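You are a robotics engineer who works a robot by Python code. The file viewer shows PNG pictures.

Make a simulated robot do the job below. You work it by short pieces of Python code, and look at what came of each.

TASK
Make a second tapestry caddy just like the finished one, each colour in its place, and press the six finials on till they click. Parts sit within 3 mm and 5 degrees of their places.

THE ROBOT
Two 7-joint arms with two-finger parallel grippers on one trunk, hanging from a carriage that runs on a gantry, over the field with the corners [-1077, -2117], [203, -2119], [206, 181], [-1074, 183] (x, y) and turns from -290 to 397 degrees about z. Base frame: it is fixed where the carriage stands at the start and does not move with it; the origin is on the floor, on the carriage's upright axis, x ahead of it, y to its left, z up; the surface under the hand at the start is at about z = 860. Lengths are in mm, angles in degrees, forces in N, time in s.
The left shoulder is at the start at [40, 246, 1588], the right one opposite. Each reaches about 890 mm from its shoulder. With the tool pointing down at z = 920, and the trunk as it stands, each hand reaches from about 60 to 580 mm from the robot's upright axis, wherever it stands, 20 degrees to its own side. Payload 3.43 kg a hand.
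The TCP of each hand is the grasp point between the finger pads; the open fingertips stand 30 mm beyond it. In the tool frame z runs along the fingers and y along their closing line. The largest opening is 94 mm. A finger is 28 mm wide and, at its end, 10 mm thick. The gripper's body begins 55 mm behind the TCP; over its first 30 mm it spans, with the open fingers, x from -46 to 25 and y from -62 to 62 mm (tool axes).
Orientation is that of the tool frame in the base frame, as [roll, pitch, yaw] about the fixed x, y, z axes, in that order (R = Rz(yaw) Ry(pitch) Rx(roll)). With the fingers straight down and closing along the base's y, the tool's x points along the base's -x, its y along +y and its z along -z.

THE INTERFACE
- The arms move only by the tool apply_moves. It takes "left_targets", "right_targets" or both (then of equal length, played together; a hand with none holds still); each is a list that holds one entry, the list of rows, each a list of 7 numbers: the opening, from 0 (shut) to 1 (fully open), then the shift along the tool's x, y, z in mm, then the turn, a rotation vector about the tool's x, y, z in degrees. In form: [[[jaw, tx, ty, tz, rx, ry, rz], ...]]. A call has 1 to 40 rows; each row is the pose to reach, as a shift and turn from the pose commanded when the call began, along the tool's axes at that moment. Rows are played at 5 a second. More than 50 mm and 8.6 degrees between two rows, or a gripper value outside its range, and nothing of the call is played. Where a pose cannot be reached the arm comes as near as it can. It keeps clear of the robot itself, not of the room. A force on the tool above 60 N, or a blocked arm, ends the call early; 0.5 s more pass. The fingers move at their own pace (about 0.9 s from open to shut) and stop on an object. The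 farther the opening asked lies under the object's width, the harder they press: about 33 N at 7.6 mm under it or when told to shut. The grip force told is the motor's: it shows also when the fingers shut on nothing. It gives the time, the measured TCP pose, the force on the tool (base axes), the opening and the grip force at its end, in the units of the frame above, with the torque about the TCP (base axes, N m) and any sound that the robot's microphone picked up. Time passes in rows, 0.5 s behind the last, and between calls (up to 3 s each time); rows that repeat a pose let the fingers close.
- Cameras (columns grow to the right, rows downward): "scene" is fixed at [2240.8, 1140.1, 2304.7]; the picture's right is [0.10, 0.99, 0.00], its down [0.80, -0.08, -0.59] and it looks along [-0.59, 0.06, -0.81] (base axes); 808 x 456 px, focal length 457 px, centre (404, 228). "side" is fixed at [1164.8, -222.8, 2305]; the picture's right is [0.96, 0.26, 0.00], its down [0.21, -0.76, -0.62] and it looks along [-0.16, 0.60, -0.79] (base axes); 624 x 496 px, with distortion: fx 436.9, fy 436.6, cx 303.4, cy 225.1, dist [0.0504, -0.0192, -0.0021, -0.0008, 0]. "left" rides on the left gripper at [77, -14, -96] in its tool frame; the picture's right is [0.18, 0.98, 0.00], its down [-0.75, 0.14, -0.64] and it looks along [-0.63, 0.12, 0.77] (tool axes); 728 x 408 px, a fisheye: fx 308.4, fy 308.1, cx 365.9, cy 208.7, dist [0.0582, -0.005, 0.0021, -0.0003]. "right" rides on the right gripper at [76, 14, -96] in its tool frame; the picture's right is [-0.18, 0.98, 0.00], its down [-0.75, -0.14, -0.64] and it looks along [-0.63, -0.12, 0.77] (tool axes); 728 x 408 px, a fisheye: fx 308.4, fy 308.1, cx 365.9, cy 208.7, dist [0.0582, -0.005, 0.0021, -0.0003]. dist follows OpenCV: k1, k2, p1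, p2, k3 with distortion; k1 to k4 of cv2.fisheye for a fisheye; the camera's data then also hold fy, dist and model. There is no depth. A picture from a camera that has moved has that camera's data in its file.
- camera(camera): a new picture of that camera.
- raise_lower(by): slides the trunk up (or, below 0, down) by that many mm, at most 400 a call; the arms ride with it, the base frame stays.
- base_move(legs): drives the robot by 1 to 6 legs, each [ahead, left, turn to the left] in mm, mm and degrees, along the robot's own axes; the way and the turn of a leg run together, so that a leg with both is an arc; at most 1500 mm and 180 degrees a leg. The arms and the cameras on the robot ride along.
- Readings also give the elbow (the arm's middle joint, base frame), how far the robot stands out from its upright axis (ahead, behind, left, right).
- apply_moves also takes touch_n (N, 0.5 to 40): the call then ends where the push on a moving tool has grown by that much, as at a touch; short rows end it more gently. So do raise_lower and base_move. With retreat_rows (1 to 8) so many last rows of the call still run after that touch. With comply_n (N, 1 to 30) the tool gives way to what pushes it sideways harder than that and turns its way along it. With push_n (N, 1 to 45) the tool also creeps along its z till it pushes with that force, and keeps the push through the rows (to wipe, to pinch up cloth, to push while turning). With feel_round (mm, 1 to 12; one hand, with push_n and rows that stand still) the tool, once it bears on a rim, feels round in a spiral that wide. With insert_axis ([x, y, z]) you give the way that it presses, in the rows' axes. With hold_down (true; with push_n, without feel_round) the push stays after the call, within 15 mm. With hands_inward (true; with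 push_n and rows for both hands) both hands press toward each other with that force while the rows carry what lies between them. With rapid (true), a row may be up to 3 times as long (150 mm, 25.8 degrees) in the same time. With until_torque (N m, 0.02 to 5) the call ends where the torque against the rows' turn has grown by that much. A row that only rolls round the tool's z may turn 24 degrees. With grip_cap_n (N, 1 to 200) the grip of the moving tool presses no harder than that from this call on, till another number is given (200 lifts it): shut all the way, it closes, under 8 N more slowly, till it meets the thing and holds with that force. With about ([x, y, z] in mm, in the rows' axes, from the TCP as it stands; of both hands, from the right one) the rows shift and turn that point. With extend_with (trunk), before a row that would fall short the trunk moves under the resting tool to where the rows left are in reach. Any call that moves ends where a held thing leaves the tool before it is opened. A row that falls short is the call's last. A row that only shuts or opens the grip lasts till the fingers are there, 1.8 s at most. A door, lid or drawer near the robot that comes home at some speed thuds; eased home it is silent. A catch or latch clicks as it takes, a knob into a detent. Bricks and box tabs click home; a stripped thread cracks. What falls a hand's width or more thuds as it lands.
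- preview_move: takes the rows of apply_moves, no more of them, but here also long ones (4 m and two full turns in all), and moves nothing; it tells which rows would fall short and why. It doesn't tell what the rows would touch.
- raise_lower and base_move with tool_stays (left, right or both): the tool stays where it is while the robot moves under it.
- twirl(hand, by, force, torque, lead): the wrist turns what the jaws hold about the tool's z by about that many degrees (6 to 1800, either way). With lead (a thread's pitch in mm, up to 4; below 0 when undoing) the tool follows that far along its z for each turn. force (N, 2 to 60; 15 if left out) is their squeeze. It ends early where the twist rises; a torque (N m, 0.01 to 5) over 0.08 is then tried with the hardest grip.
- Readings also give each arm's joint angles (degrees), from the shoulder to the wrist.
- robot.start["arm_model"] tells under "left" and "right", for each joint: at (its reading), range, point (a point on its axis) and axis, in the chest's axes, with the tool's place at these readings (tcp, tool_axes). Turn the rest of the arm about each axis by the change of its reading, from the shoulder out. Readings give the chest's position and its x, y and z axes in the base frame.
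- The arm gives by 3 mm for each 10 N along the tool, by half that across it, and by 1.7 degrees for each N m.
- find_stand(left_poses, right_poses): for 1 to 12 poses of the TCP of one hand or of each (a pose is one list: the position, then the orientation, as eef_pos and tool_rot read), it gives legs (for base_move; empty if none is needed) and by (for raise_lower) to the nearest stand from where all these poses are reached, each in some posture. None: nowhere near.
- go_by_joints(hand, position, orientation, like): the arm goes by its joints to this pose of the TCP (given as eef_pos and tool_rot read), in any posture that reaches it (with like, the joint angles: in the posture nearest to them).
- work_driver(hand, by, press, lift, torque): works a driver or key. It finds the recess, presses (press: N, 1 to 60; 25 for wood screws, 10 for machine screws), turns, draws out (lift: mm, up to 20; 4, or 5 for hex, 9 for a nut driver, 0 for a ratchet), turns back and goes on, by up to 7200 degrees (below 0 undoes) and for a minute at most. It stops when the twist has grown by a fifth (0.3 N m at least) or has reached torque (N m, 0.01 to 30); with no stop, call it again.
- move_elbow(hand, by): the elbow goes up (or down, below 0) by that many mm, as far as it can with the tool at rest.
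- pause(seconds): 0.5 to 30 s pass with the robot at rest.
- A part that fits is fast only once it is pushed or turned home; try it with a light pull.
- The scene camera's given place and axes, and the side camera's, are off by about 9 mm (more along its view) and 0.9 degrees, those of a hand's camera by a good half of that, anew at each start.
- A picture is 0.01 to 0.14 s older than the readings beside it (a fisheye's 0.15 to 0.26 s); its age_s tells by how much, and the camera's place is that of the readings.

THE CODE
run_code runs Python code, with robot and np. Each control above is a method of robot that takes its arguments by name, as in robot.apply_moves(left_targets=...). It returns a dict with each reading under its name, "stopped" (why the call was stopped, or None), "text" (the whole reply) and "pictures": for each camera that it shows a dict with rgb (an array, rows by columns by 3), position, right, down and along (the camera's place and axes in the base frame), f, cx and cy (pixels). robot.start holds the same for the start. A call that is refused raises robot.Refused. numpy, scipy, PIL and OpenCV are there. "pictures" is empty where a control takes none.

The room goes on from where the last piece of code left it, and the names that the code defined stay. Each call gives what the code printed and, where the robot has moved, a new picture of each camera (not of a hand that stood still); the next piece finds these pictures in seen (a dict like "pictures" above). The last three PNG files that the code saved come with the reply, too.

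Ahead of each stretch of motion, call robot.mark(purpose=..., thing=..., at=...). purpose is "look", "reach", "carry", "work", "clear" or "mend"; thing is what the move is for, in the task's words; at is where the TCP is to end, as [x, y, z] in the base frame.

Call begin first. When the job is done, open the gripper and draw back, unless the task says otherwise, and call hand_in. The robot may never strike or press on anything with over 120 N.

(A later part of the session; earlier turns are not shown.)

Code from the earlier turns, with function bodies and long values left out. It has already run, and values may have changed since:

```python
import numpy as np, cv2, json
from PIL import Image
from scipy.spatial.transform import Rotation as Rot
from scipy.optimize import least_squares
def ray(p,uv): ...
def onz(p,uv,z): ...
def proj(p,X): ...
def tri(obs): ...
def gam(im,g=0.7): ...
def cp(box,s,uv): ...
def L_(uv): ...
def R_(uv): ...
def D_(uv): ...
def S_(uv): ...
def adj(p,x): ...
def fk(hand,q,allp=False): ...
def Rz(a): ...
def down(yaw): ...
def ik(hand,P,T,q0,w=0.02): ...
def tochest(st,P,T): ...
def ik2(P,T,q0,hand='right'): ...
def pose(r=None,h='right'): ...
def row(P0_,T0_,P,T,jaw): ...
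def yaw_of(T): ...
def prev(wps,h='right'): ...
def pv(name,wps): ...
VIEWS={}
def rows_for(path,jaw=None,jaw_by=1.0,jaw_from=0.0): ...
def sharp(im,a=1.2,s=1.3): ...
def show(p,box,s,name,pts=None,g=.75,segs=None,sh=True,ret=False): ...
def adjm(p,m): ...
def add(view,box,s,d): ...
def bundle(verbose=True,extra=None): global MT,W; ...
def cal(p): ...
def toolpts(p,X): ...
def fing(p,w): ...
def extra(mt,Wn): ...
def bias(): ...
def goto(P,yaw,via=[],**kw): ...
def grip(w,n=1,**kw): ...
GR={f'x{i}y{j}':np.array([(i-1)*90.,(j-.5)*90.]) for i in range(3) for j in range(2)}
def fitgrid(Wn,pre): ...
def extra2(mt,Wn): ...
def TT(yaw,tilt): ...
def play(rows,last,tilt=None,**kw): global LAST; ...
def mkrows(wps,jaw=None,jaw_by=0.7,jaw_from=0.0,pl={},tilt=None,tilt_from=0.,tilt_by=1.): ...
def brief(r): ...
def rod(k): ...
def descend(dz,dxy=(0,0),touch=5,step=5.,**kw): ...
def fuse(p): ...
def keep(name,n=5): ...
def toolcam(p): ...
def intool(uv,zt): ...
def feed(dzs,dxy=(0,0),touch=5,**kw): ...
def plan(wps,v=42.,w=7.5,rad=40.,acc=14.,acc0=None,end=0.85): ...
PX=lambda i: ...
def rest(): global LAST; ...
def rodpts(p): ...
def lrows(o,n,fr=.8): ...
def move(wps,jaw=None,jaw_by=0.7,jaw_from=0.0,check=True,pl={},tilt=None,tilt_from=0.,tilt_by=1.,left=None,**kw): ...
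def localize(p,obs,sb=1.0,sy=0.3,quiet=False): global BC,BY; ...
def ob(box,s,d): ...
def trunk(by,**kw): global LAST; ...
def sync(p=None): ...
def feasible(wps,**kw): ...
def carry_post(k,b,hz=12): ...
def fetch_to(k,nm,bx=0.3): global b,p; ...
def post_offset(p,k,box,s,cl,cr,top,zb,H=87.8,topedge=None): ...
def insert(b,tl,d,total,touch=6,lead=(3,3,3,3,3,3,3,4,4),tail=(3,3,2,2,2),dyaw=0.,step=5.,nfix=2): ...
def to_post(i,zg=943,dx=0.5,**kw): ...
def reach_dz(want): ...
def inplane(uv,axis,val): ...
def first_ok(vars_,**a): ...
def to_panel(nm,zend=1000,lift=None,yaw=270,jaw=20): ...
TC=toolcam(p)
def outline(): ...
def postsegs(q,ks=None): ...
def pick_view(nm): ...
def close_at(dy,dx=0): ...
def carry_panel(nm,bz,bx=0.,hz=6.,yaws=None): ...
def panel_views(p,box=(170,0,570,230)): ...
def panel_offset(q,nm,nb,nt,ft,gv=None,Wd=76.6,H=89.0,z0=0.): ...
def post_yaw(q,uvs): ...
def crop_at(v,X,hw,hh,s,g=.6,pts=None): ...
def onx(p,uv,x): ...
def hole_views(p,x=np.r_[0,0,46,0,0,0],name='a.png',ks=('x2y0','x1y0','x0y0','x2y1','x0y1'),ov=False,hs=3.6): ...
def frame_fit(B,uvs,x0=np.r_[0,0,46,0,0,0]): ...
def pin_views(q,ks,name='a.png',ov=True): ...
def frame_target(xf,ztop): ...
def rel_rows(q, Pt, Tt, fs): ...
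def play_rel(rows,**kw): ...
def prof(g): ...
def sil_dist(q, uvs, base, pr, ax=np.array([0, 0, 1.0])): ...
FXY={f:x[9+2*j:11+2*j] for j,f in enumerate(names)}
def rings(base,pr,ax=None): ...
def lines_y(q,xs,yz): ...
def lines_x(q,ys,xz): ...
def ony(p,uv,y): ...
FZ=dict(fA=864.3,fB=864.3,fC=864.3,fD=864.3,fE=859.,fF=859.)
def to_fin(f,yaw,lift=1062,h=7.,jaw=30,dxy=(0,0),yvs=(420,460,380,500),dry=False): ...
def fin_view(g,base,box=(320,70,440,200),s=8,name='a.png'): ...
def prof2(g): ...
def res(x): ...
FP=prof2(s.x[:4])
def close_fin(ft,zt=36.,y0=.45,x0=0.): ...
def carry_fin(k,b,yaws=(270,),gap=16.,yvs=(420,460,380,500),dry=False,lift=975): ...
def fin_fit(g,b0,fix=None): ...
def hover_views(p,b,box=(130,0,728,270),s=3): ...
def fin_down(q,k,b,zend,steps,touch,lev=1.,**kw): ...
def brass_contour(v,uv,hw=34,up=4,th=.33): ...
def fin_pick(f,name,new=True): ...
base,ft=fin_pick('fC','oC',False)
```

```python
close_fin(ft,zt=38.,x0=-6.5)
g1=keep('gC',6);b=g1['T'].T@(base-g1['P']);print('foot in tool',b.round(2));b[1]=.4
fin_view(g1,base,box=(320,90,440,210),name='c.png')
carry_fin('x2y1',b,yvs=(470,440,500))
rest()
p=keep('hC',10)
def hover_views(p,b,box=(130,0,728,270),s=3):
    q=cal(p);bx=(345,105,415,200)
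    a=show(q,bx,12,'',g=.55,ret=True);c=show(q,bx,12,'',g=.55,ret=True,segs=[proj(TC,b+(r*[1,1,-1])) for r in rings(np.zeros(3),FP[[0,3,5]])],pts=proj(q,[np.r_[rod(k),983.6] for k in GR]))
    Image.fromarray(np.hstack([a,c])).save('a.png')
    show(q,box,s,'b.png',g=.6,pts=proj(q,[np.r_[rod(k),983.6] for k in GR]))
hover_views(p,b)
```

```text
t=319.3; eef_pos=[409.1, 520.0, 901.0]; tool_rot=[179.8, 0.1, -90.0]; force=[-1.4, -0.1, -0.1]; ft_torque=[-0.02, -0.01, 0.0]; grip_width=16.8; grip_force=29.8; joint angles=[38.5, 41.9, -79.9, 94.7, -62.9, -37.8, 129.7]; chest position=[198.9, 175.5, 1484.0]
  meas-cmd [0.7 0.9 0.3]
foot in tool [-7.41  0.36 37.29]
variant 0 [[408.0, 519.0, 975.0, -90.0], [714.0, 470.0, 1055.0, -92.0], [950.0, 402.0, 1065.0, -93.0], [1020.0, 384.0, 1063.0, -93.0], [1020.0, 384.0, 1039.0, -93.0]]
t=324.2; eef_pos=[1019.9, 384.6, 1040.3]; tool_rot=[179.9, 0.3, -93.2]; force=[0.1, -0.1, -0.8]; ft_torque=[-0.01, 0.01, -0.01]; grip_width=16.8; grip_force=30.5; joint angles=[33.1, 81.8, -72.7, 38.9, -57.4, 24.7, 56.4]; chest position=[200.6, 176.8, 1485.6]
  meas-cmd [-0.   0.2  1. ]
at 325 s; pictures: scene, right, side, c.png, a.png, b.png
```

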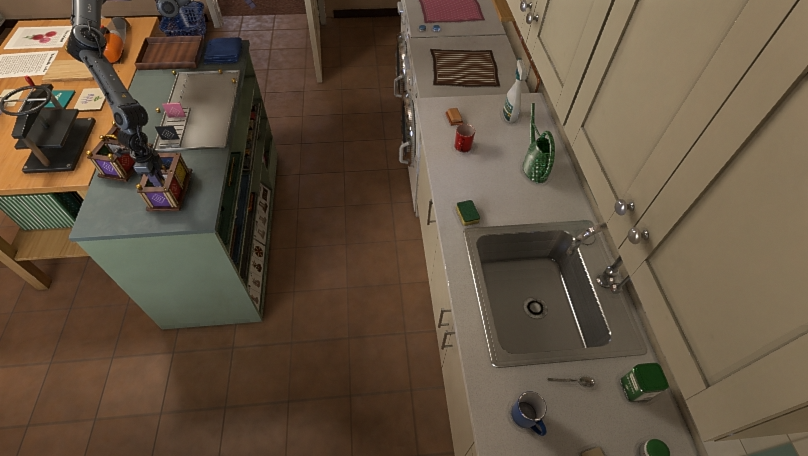

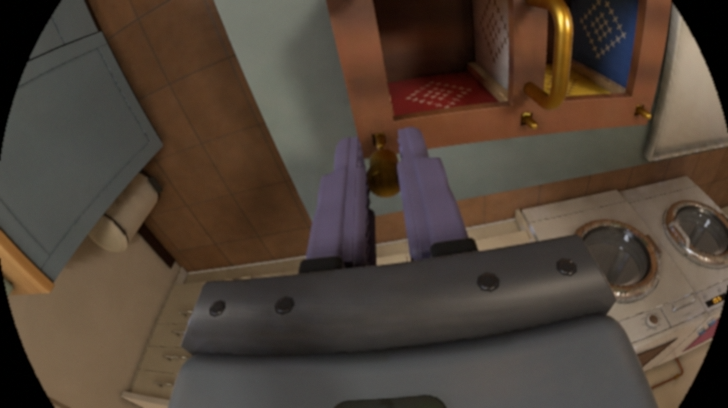

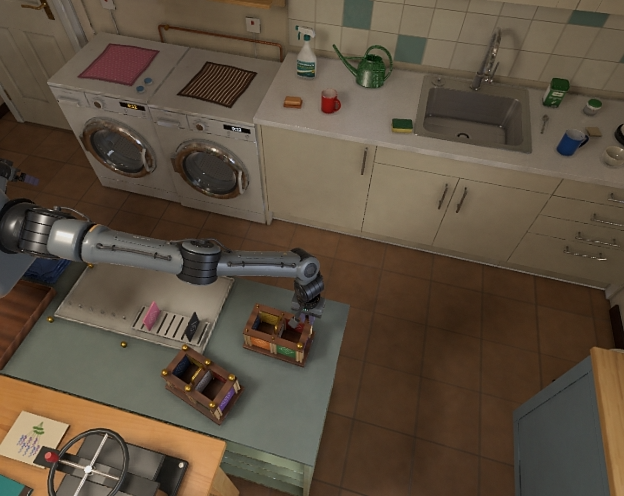

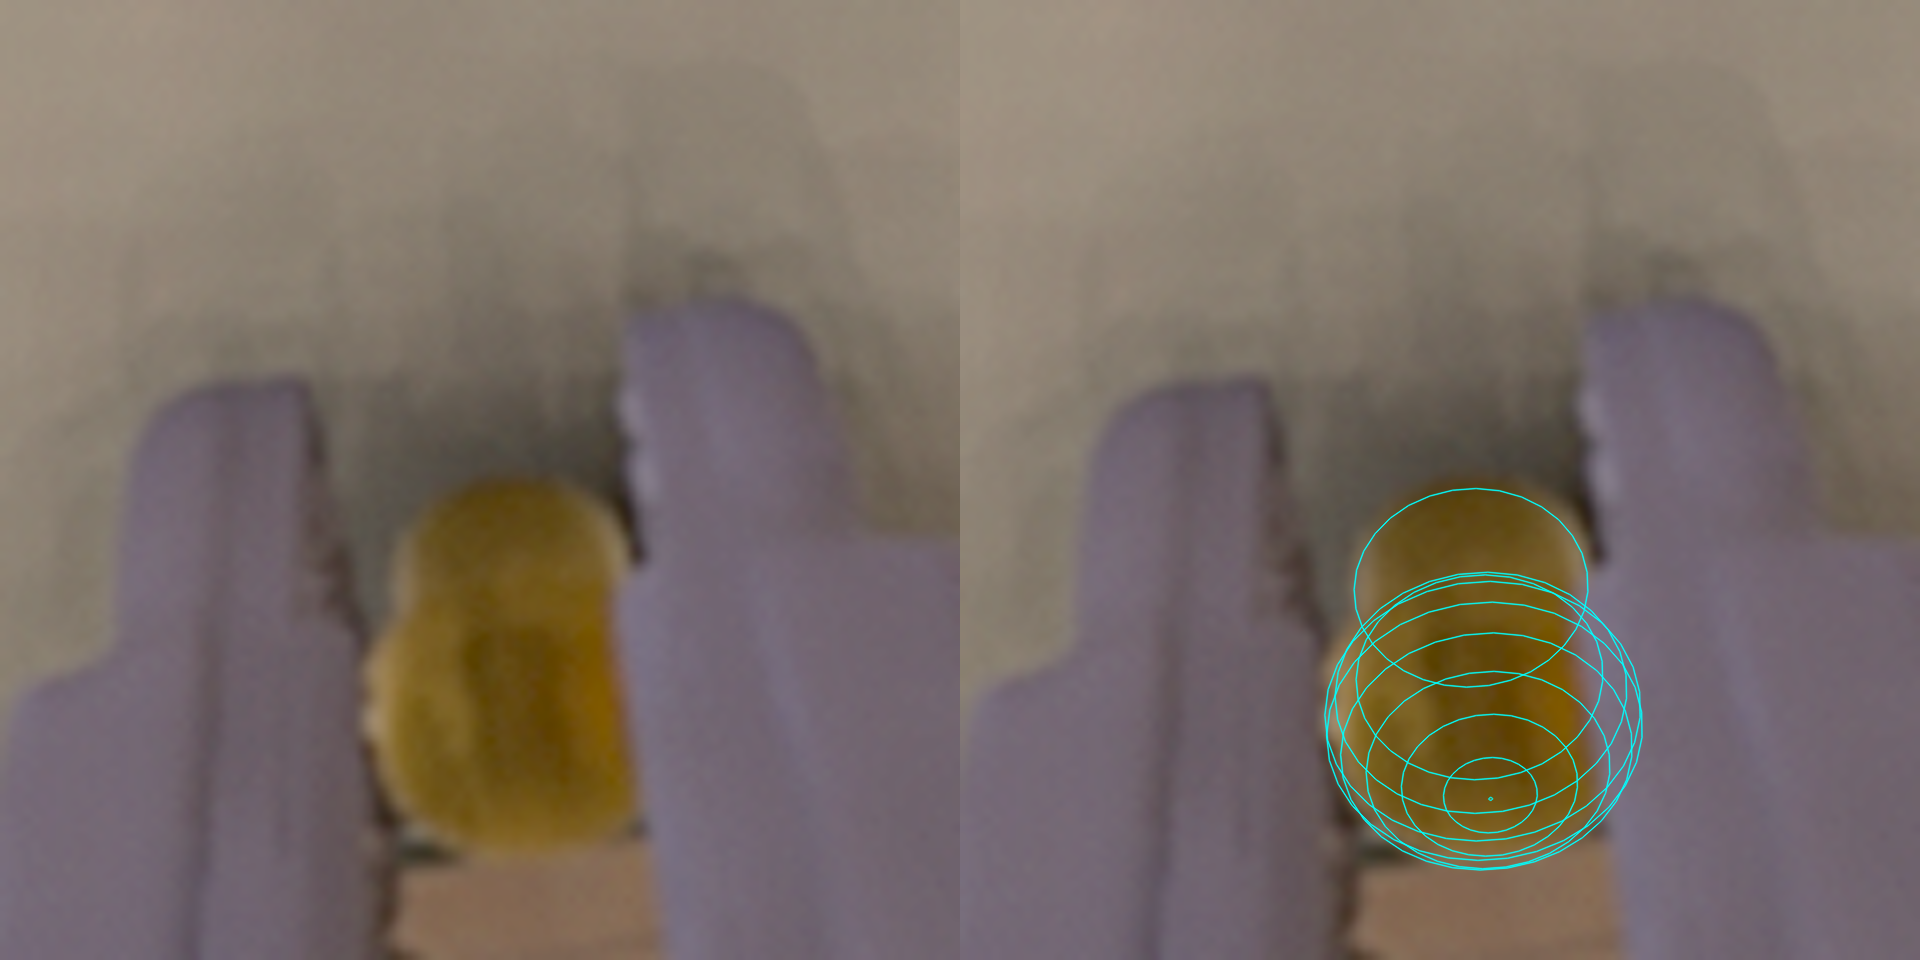

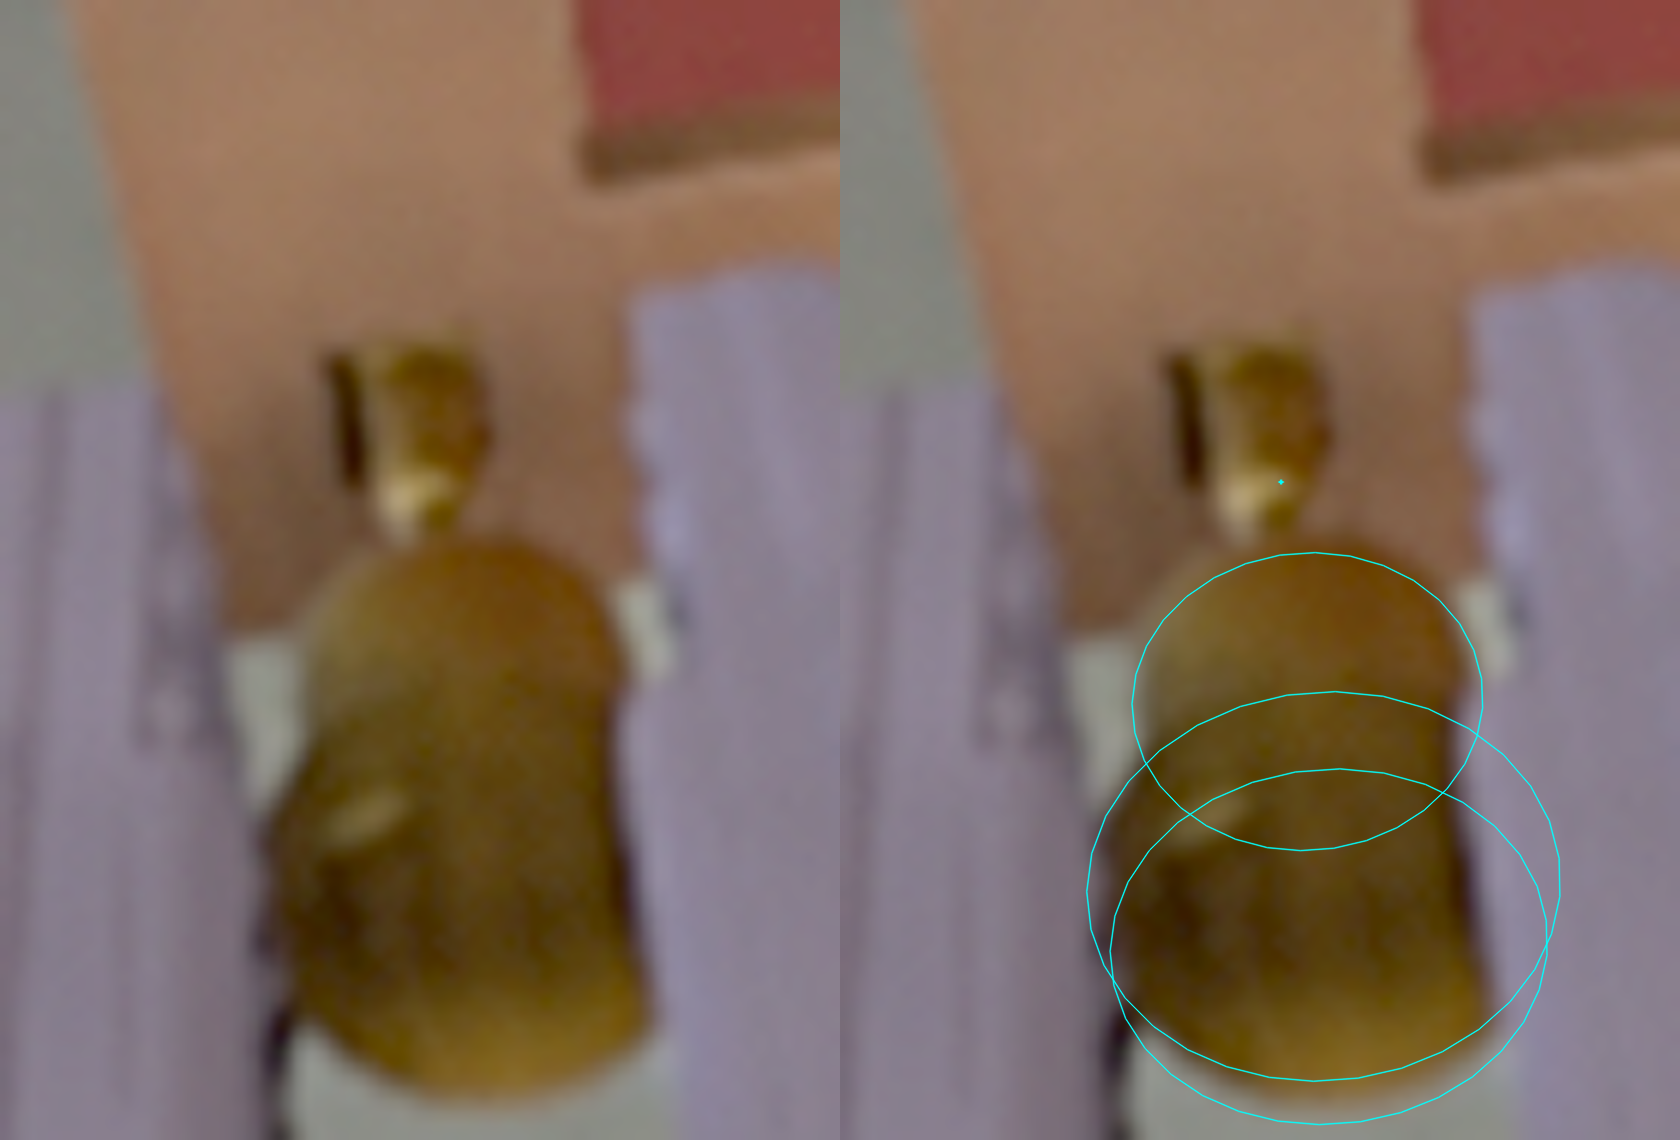

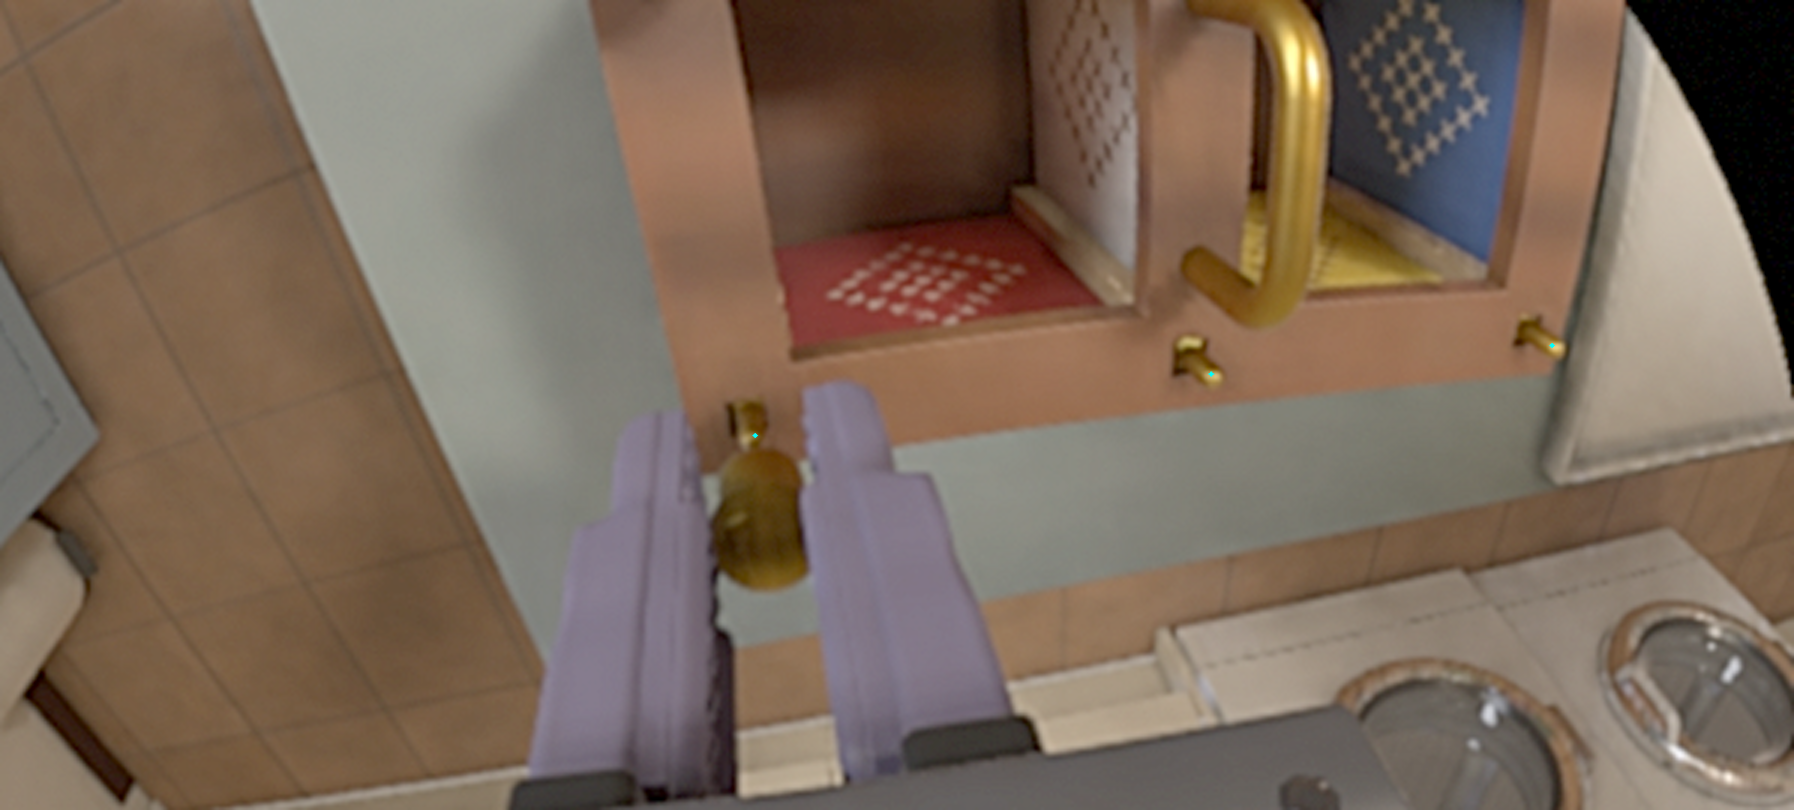

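```python
def fin_on(p,k,b,tip,others,touch=8,zend=971.):
    obs=ob((130,0),3,others)+ob((345,105),12,{'t'+k:tip})
    q=localize(p,obs,sb=2)
    X=onz(cal(q),[obs[-1][1]],983.6)[0];print('pin seen - model',(X[:2]-rod(k)).round(2))
    xy=(2*X[:2]+rod(k))/3
    Tt=q['T']@Rot.from_rotvec(.7*Rot.from_matrix(q['T'].T@down(yaw_of(q['T']))).as_rotvec()).as_matrix()
    Pt=np.r_[xy,zend]-Tt@b;print('foot off',(q['P']+q['T']@b-np.r_[xy,986]).round(2))
    dz=np.cumsum([3,4,4,3,2,2,2,2,2,2,2,2,1]);dz=dz/dz[-1]
    robot.mark(purpose="work",thing="press the finial on till it clicks",at=[float(v) for v in np.r_[xy,976.8]-Tt@b])
    r=play_rel(rel_rows(q,Pt,Tt,[(min(1,(i+1)/2),f) for i,f in enumerate(dz)]),touch_n=touch)
    P,T=pose();print('foot now',(P+T@b-np.r_[xy,0]).round(1));return r
def fin_pull():
    z0=pose()[0][2]
    r=play_rel([[0,0,0,dz,0,0,0] for dz in (-1.4,-1.4,-1.4)])
    print('rose',round(pose()[0][2]-z0,2),'pull',r['right_mean force']);return r
b=np.array([-6.7,.4,37.5])
r=fin_on(p,'x2y1',b,(424,497),{'tx1y1':(1212,375),'tx0y1':(1554,347)})
if 'snap' in r['text'] or 'click' in r['text']:
    sync();fin_pull()
else: rest()
p2=keep('iC',8);hover_views(p2,b)
```

```text
pose fix [-0.01 -0.   -0.57 -0.   -0.03 -0.  ] base shift [0.34 0.15 0.09] -> [928.  351.9] -2.98 resid px [-0.4  0.2 -0.4 -0.2  1.1 -0.3]
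pin seen - model [0.64 0.02]
foot off [-0.94 -0.61 16.05]
t=327.5; eef_pos=[1020.6, 385.2, 1015.1]; tool_rot=[179.9, 0.3, -93.2]; force=[0.1, 0.1, 0.6]; ft_torque=[0.02, 0.09, -0.04]; grip_width=16.8; grip_force=29.7; joint angles=[34.1, 76.0, -74.7, 30.0, -57.0, 26.5, 53.3]; chest position=[200.7, 176.8, 1485.3]
  >> stopped in row 12 (right hand): the force on the tool changed by as much as was asked; the commanded pose now lies on the row's line, as far along as the tool got ['heard: snap', "stopped in row 12 (right hand): the force on the tool changed by as much as was asked; the commanded pose now lies on the row's line, as far along as the tool got"]
  (command reset to the measured place; was off by [-0.3  0.2  6.8] )
foot now [ -0.1  -0.  977.6]
t=328.2; eef_pos=[1020.6, 385.2, 1015.1]; tool_rot=[179.9, 0.3, -93.2]; force=[-1.7, 0.7, -0.8]; ft_torque=[-0.03, 0.05, 0.01]; grip_width=16.8; grip_force=29.8; joint angles=[34.5, 75.9, -75.0, 29.6, -57.1, 26.7, 53.0]; chest position=[199.6, 176.8, 1485.6]
  meas-cmd [-0.   0.  -1.4]
rose 0.0 pull [-0.36, 0.03, -2.45]
at 328 s; pictures: scene, right, side, a.png, b.png
```

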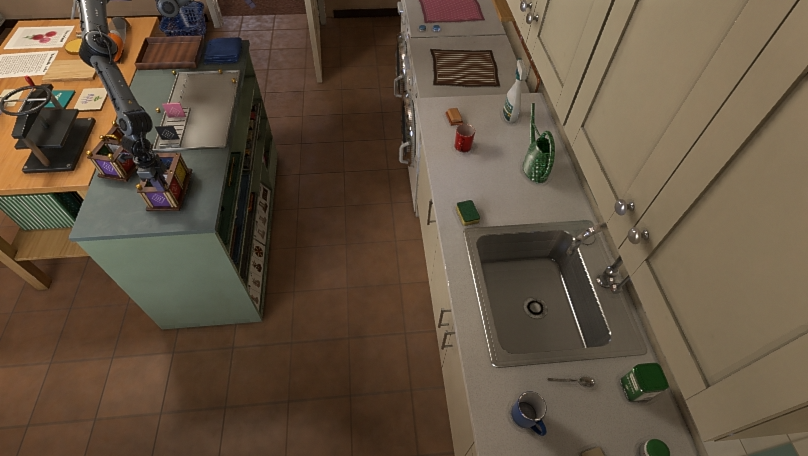

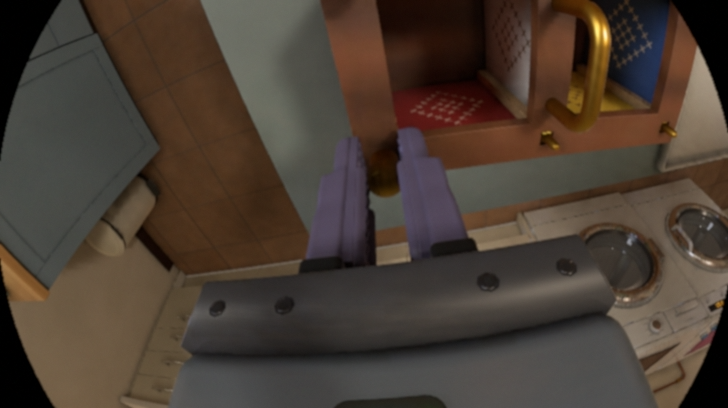

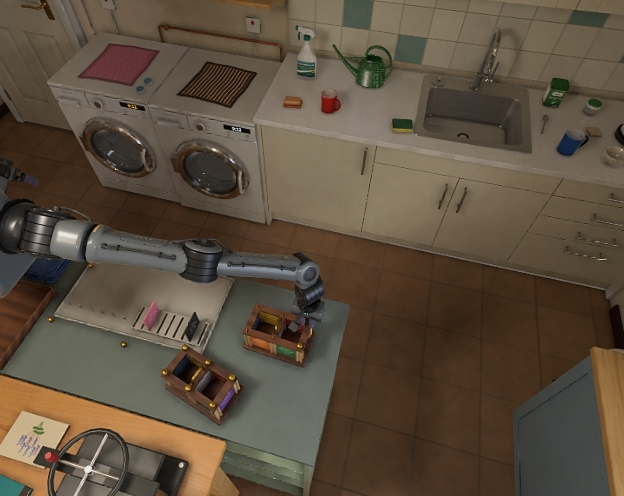

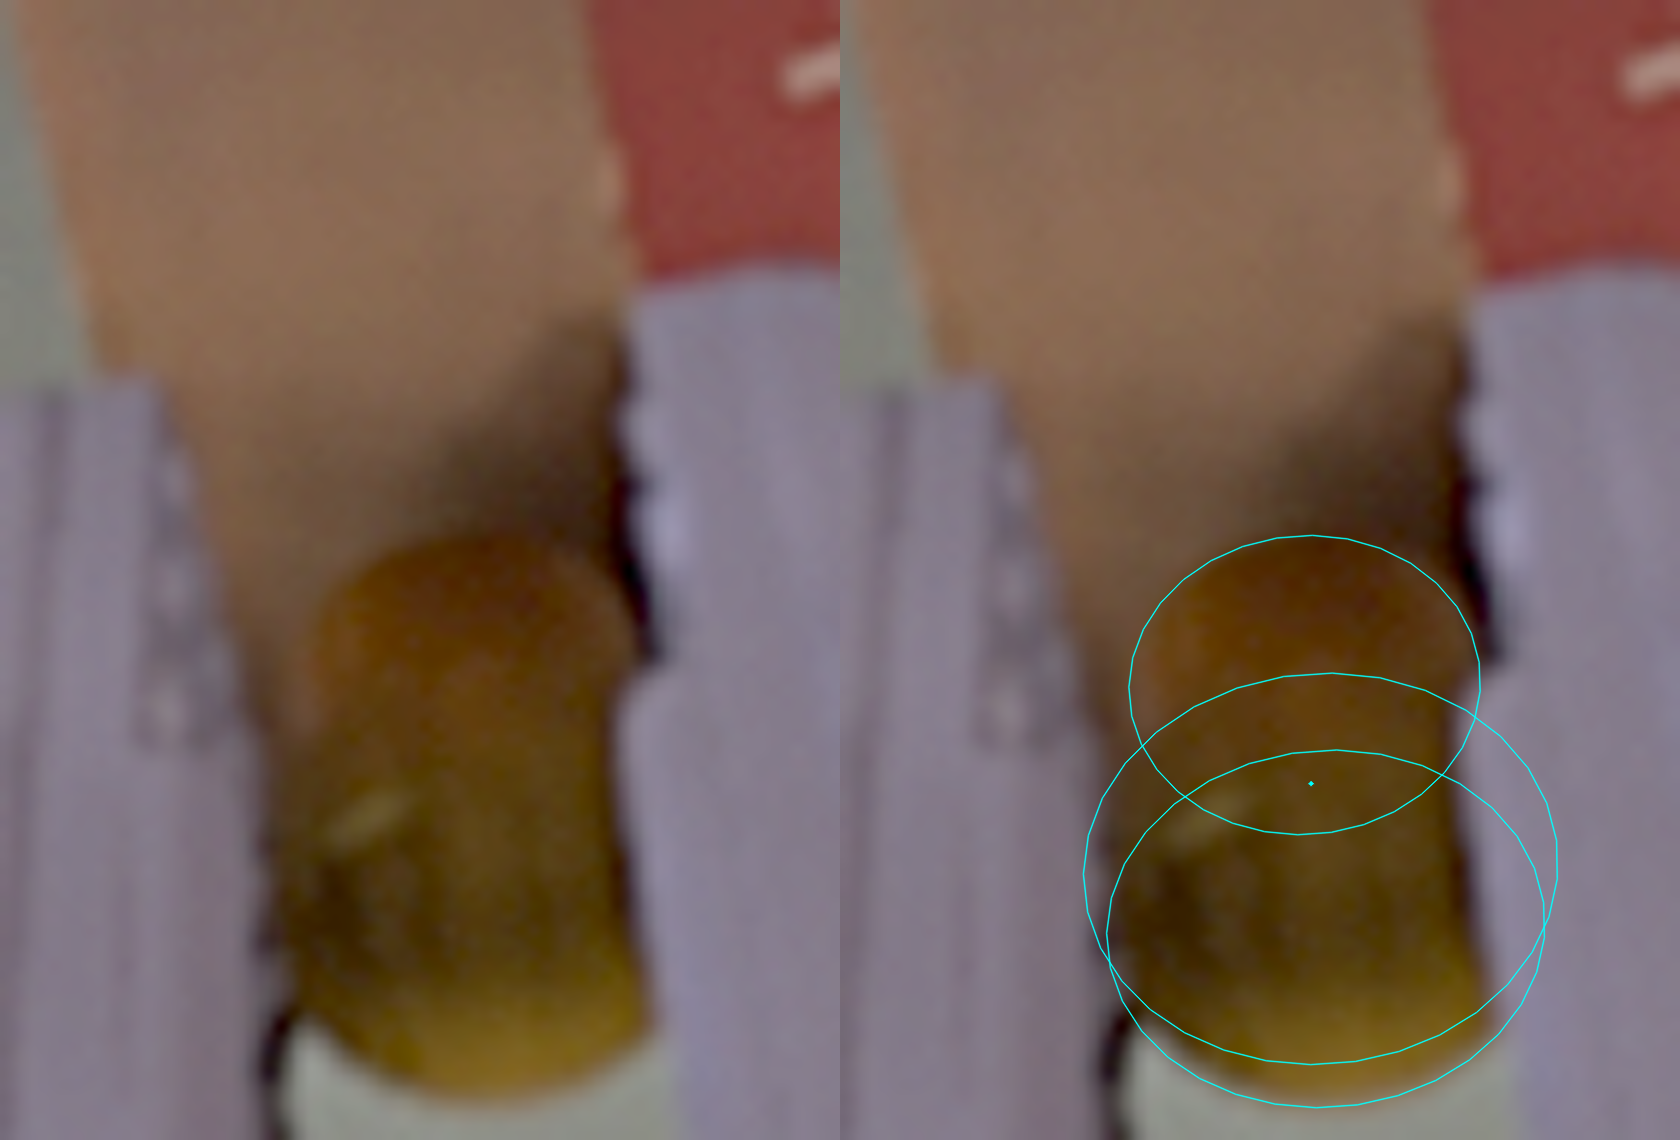

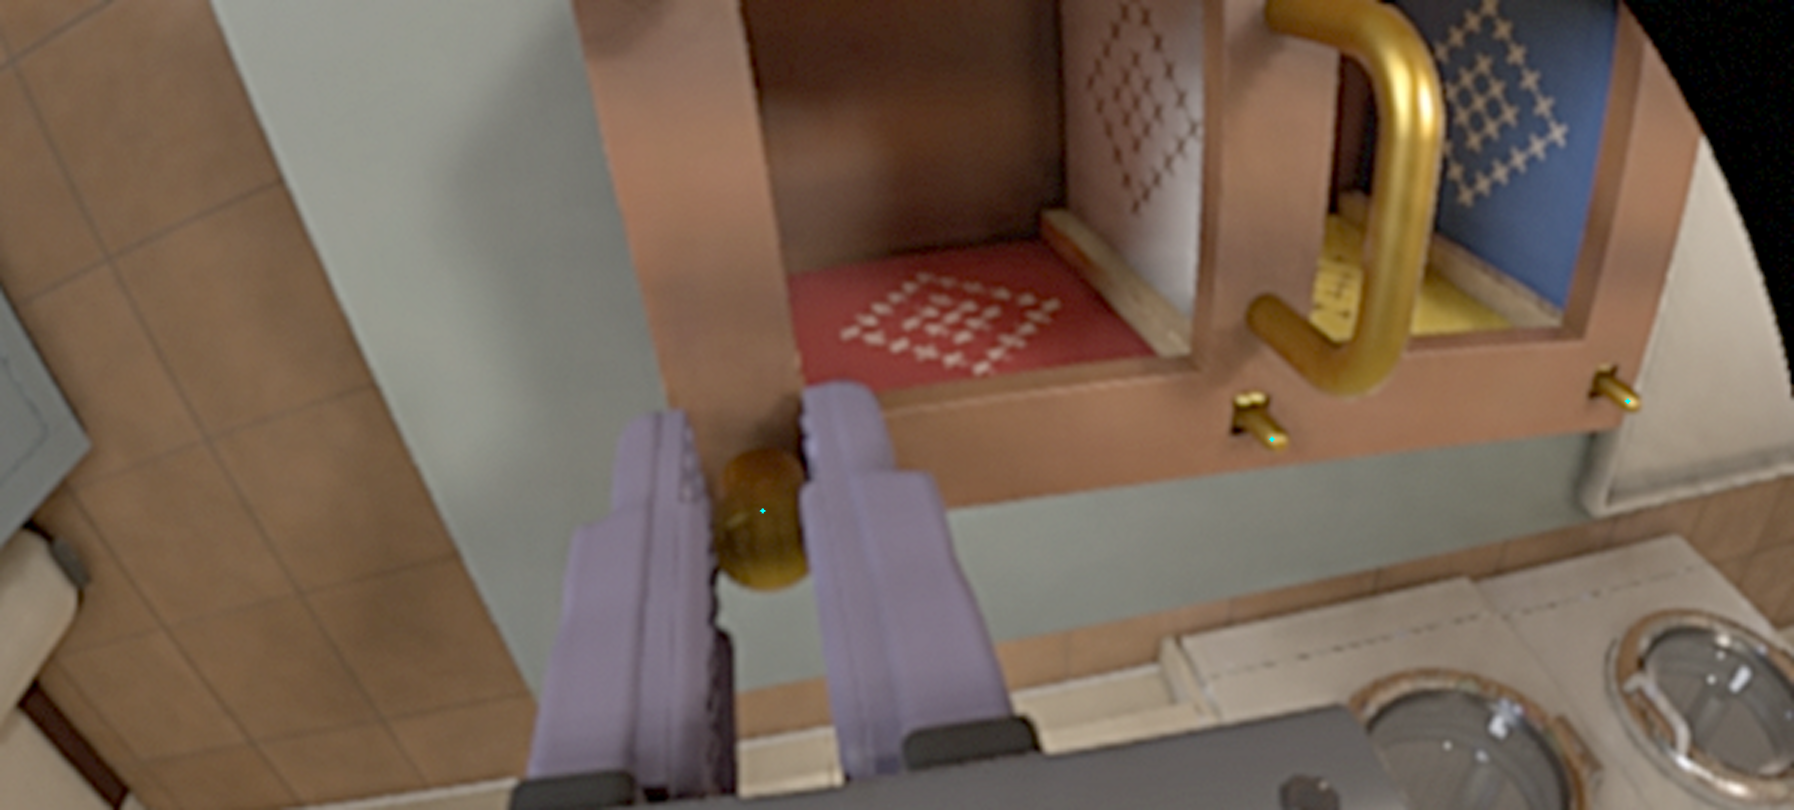

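```python
robot.mark(purpose="clear",thing="finial",at=[1020,385,1062])
grip(28)
to_fin('fB',-90,h=8.5,dxy=(0.5,-6),yvs=(450,420,480),jaw=32)
rest()
base,ft=fin_pick('fB','oB')
```

```text
t=329.0; eef_pos=[1022.0, 383.9, 1015.4]; tool_rot=[179.9, -0.1, -93.2]; force=[0.1, 0.9, 0.4]; ft_torque=[-0.02, 0.0, -0.01]; grip_width=28.1; grip_force=0.0; joint angles=[36.6, 74.8, -77.2, 27.3, -58.2, 27.2, 51.9]; chest position=[199.8, 176.8, 1485.7]
  meas-cmd [ 1.4 -1.3 -1.1]
variant 0 [[1021.0, 385.0, 1062.0, -93.0], [624.0, 450.0, 1040.0, -92.0], [262.0, 511.0, 985.0, -90.0], [228.0, 517.0, 951.0, -90.0], [228.0, 517.0, 903.0, -90.0]]
t=334.1; eef_pos=[227.7, 514.5, 901.9]; tool_rot=[-179.9, -0.2, -90.1]; force=[0.1, 0.1, -0.1]; ft_torque=[0.01, -0.01, 0.0]; grip_width=31.7; grip_force=0.0; joint angles=[53.1, 13.0, -101.2, 81.7, -64.2, -32.5, 154.9]; chest position=[199.3, 176.4, 1484.9]
  meas-cmd [ 0.2 -2.5 -0.9]
finial at [226.7 525.4 864.3] in tool [-10.89   0.35  37.73] rim -0.17 rms mm 0.46 P [227.  514.6 902.1]
at 335 s; pictures: scene, right, side, a.png
```

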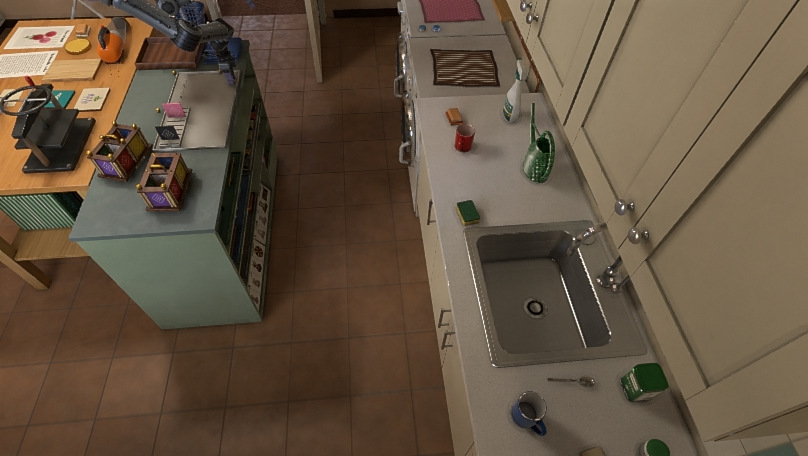

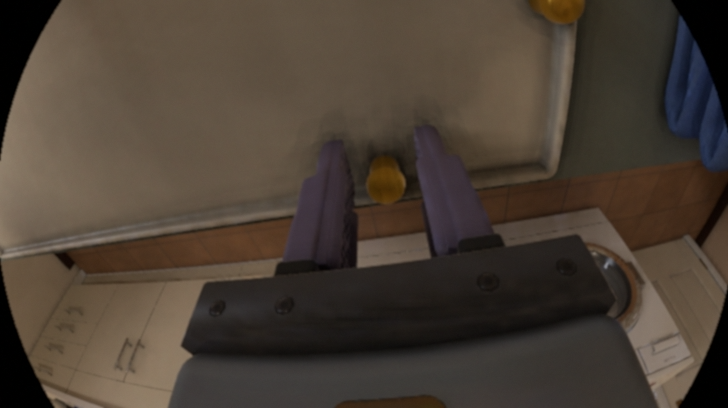

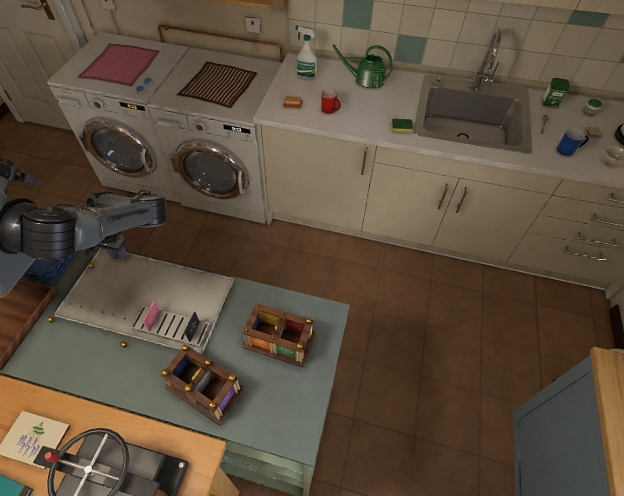

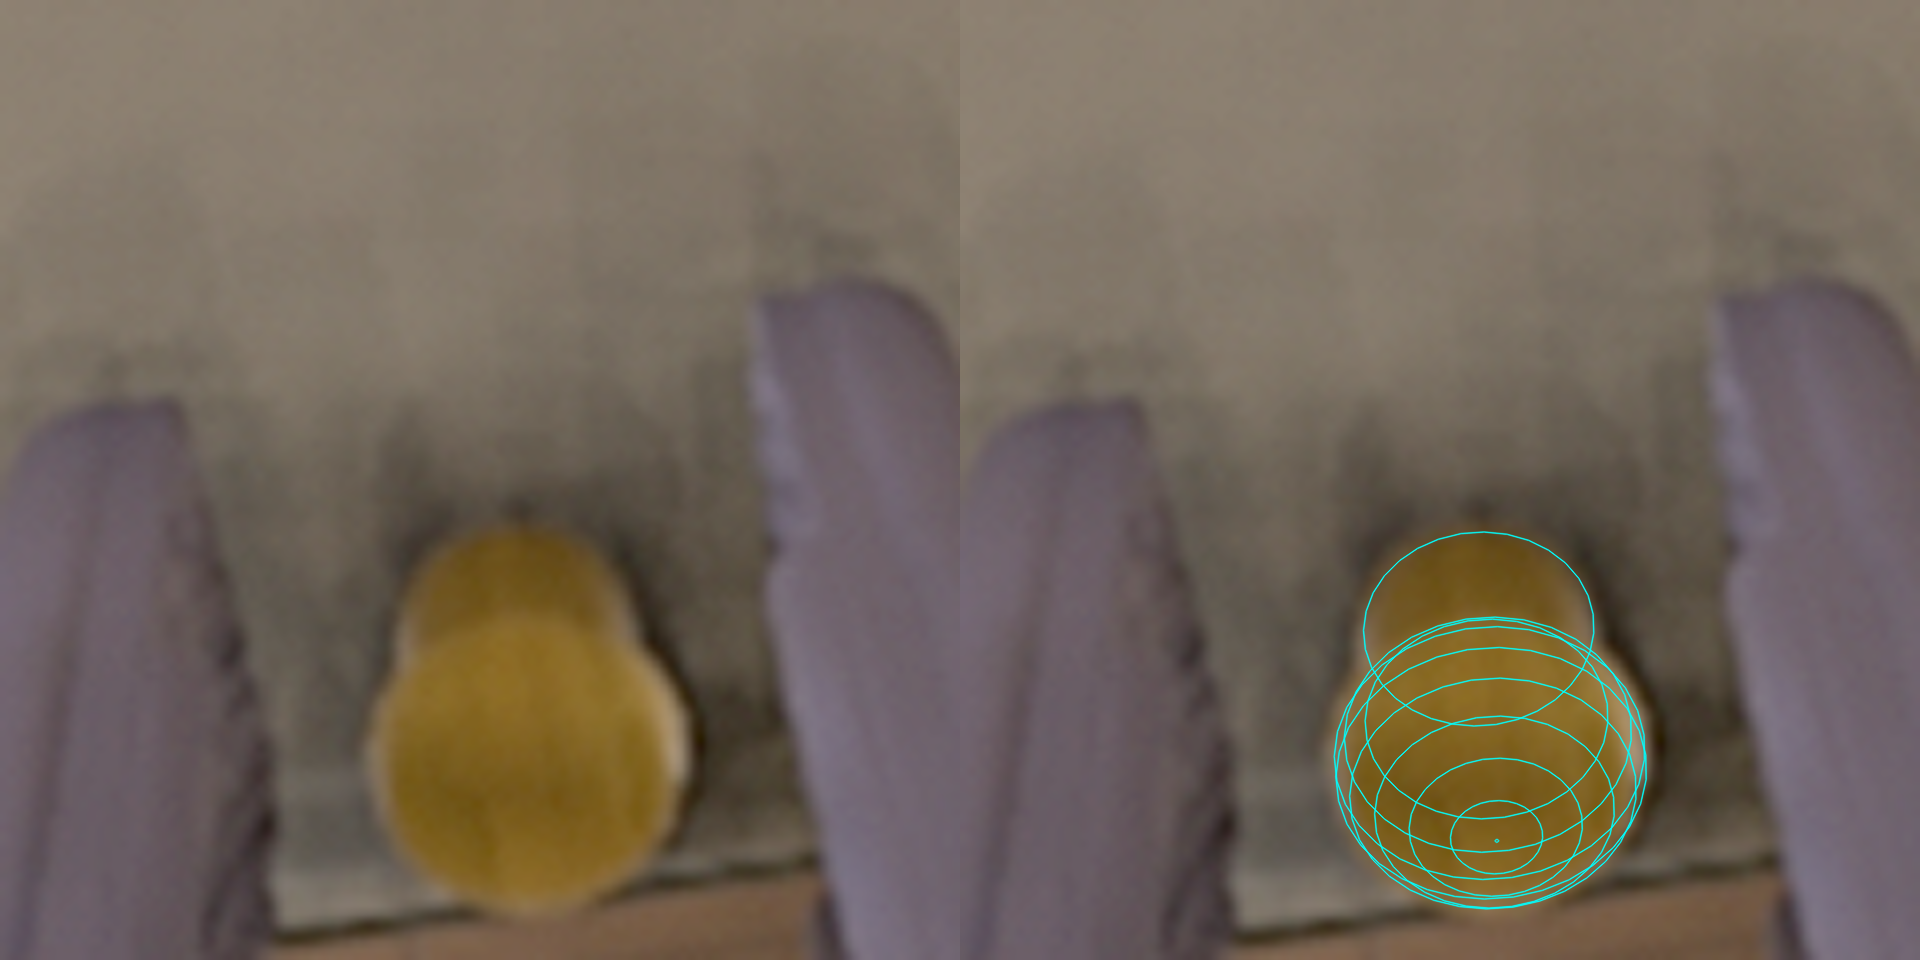

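```python
close_fin(ft,zt=38.,x0=-6.7)
g1=keep('gB',6);b=g1['T'].T@(base-g1['P']);print('foot in tool',b.round(2));b[1]=.4
fin_view(g1,base,box=(320,90,440,210),name='c.png')
carry_fin('x1y0',b,yvs=(420,450,390,480))
rest()
p=keep('hB',10)
hover_views(p,b,box=(130,0,728,270))
```

```text
t=336.0; eef_pos=[228.0, 519.2, 902.6]; tool_rot=[-179.9, -0.2, -90.0]; force=[-0.3, 0.0, 1.2]; ft_torque=[0.04, 0.0, -0.02]; grip_width=16.9; grip_force=33.5; joint angles=[53.3, 13.0, -101.0, 81.4, -64.2, -32.2, 154.5]; chest position=[199.3, 176.4, 1484.9]
  meas-cmd [ 0.4 -2.  -0.5]
foot in tool [-6.66  0.84 38.39]
variant 0 [[228.0, 521.0, 975.0, -90.0], [577.0, 420.0, 1055.0, -91.0], [856.0, 324.0, 1065.0, -93.0], [926.0, 300.0, 1063.0, -93.0], [926.0, 300.0, 1040.0, -93.0]]
t=341.2; eef_pos=[926.6, 300.6, 1039.5]; tool_rot=[-180.0, -0.5, -93.1]; force=[-1.2, -0.5, -0.2]; ft_torque=[-0.01, 0.01, 0.05]; grip_width=16.9; grip_force=33.1; joint angles=[55.4, 105.5, -108.1, 84.1, -39.4, 13.3, 76.2]; chest position=[199.3, 176.4, 1484.4]
  meas-cmd [ 0.9  0.4 -0.9]
at 342 s; pictures: scene, right, side, c.png, a.png, b.png
```

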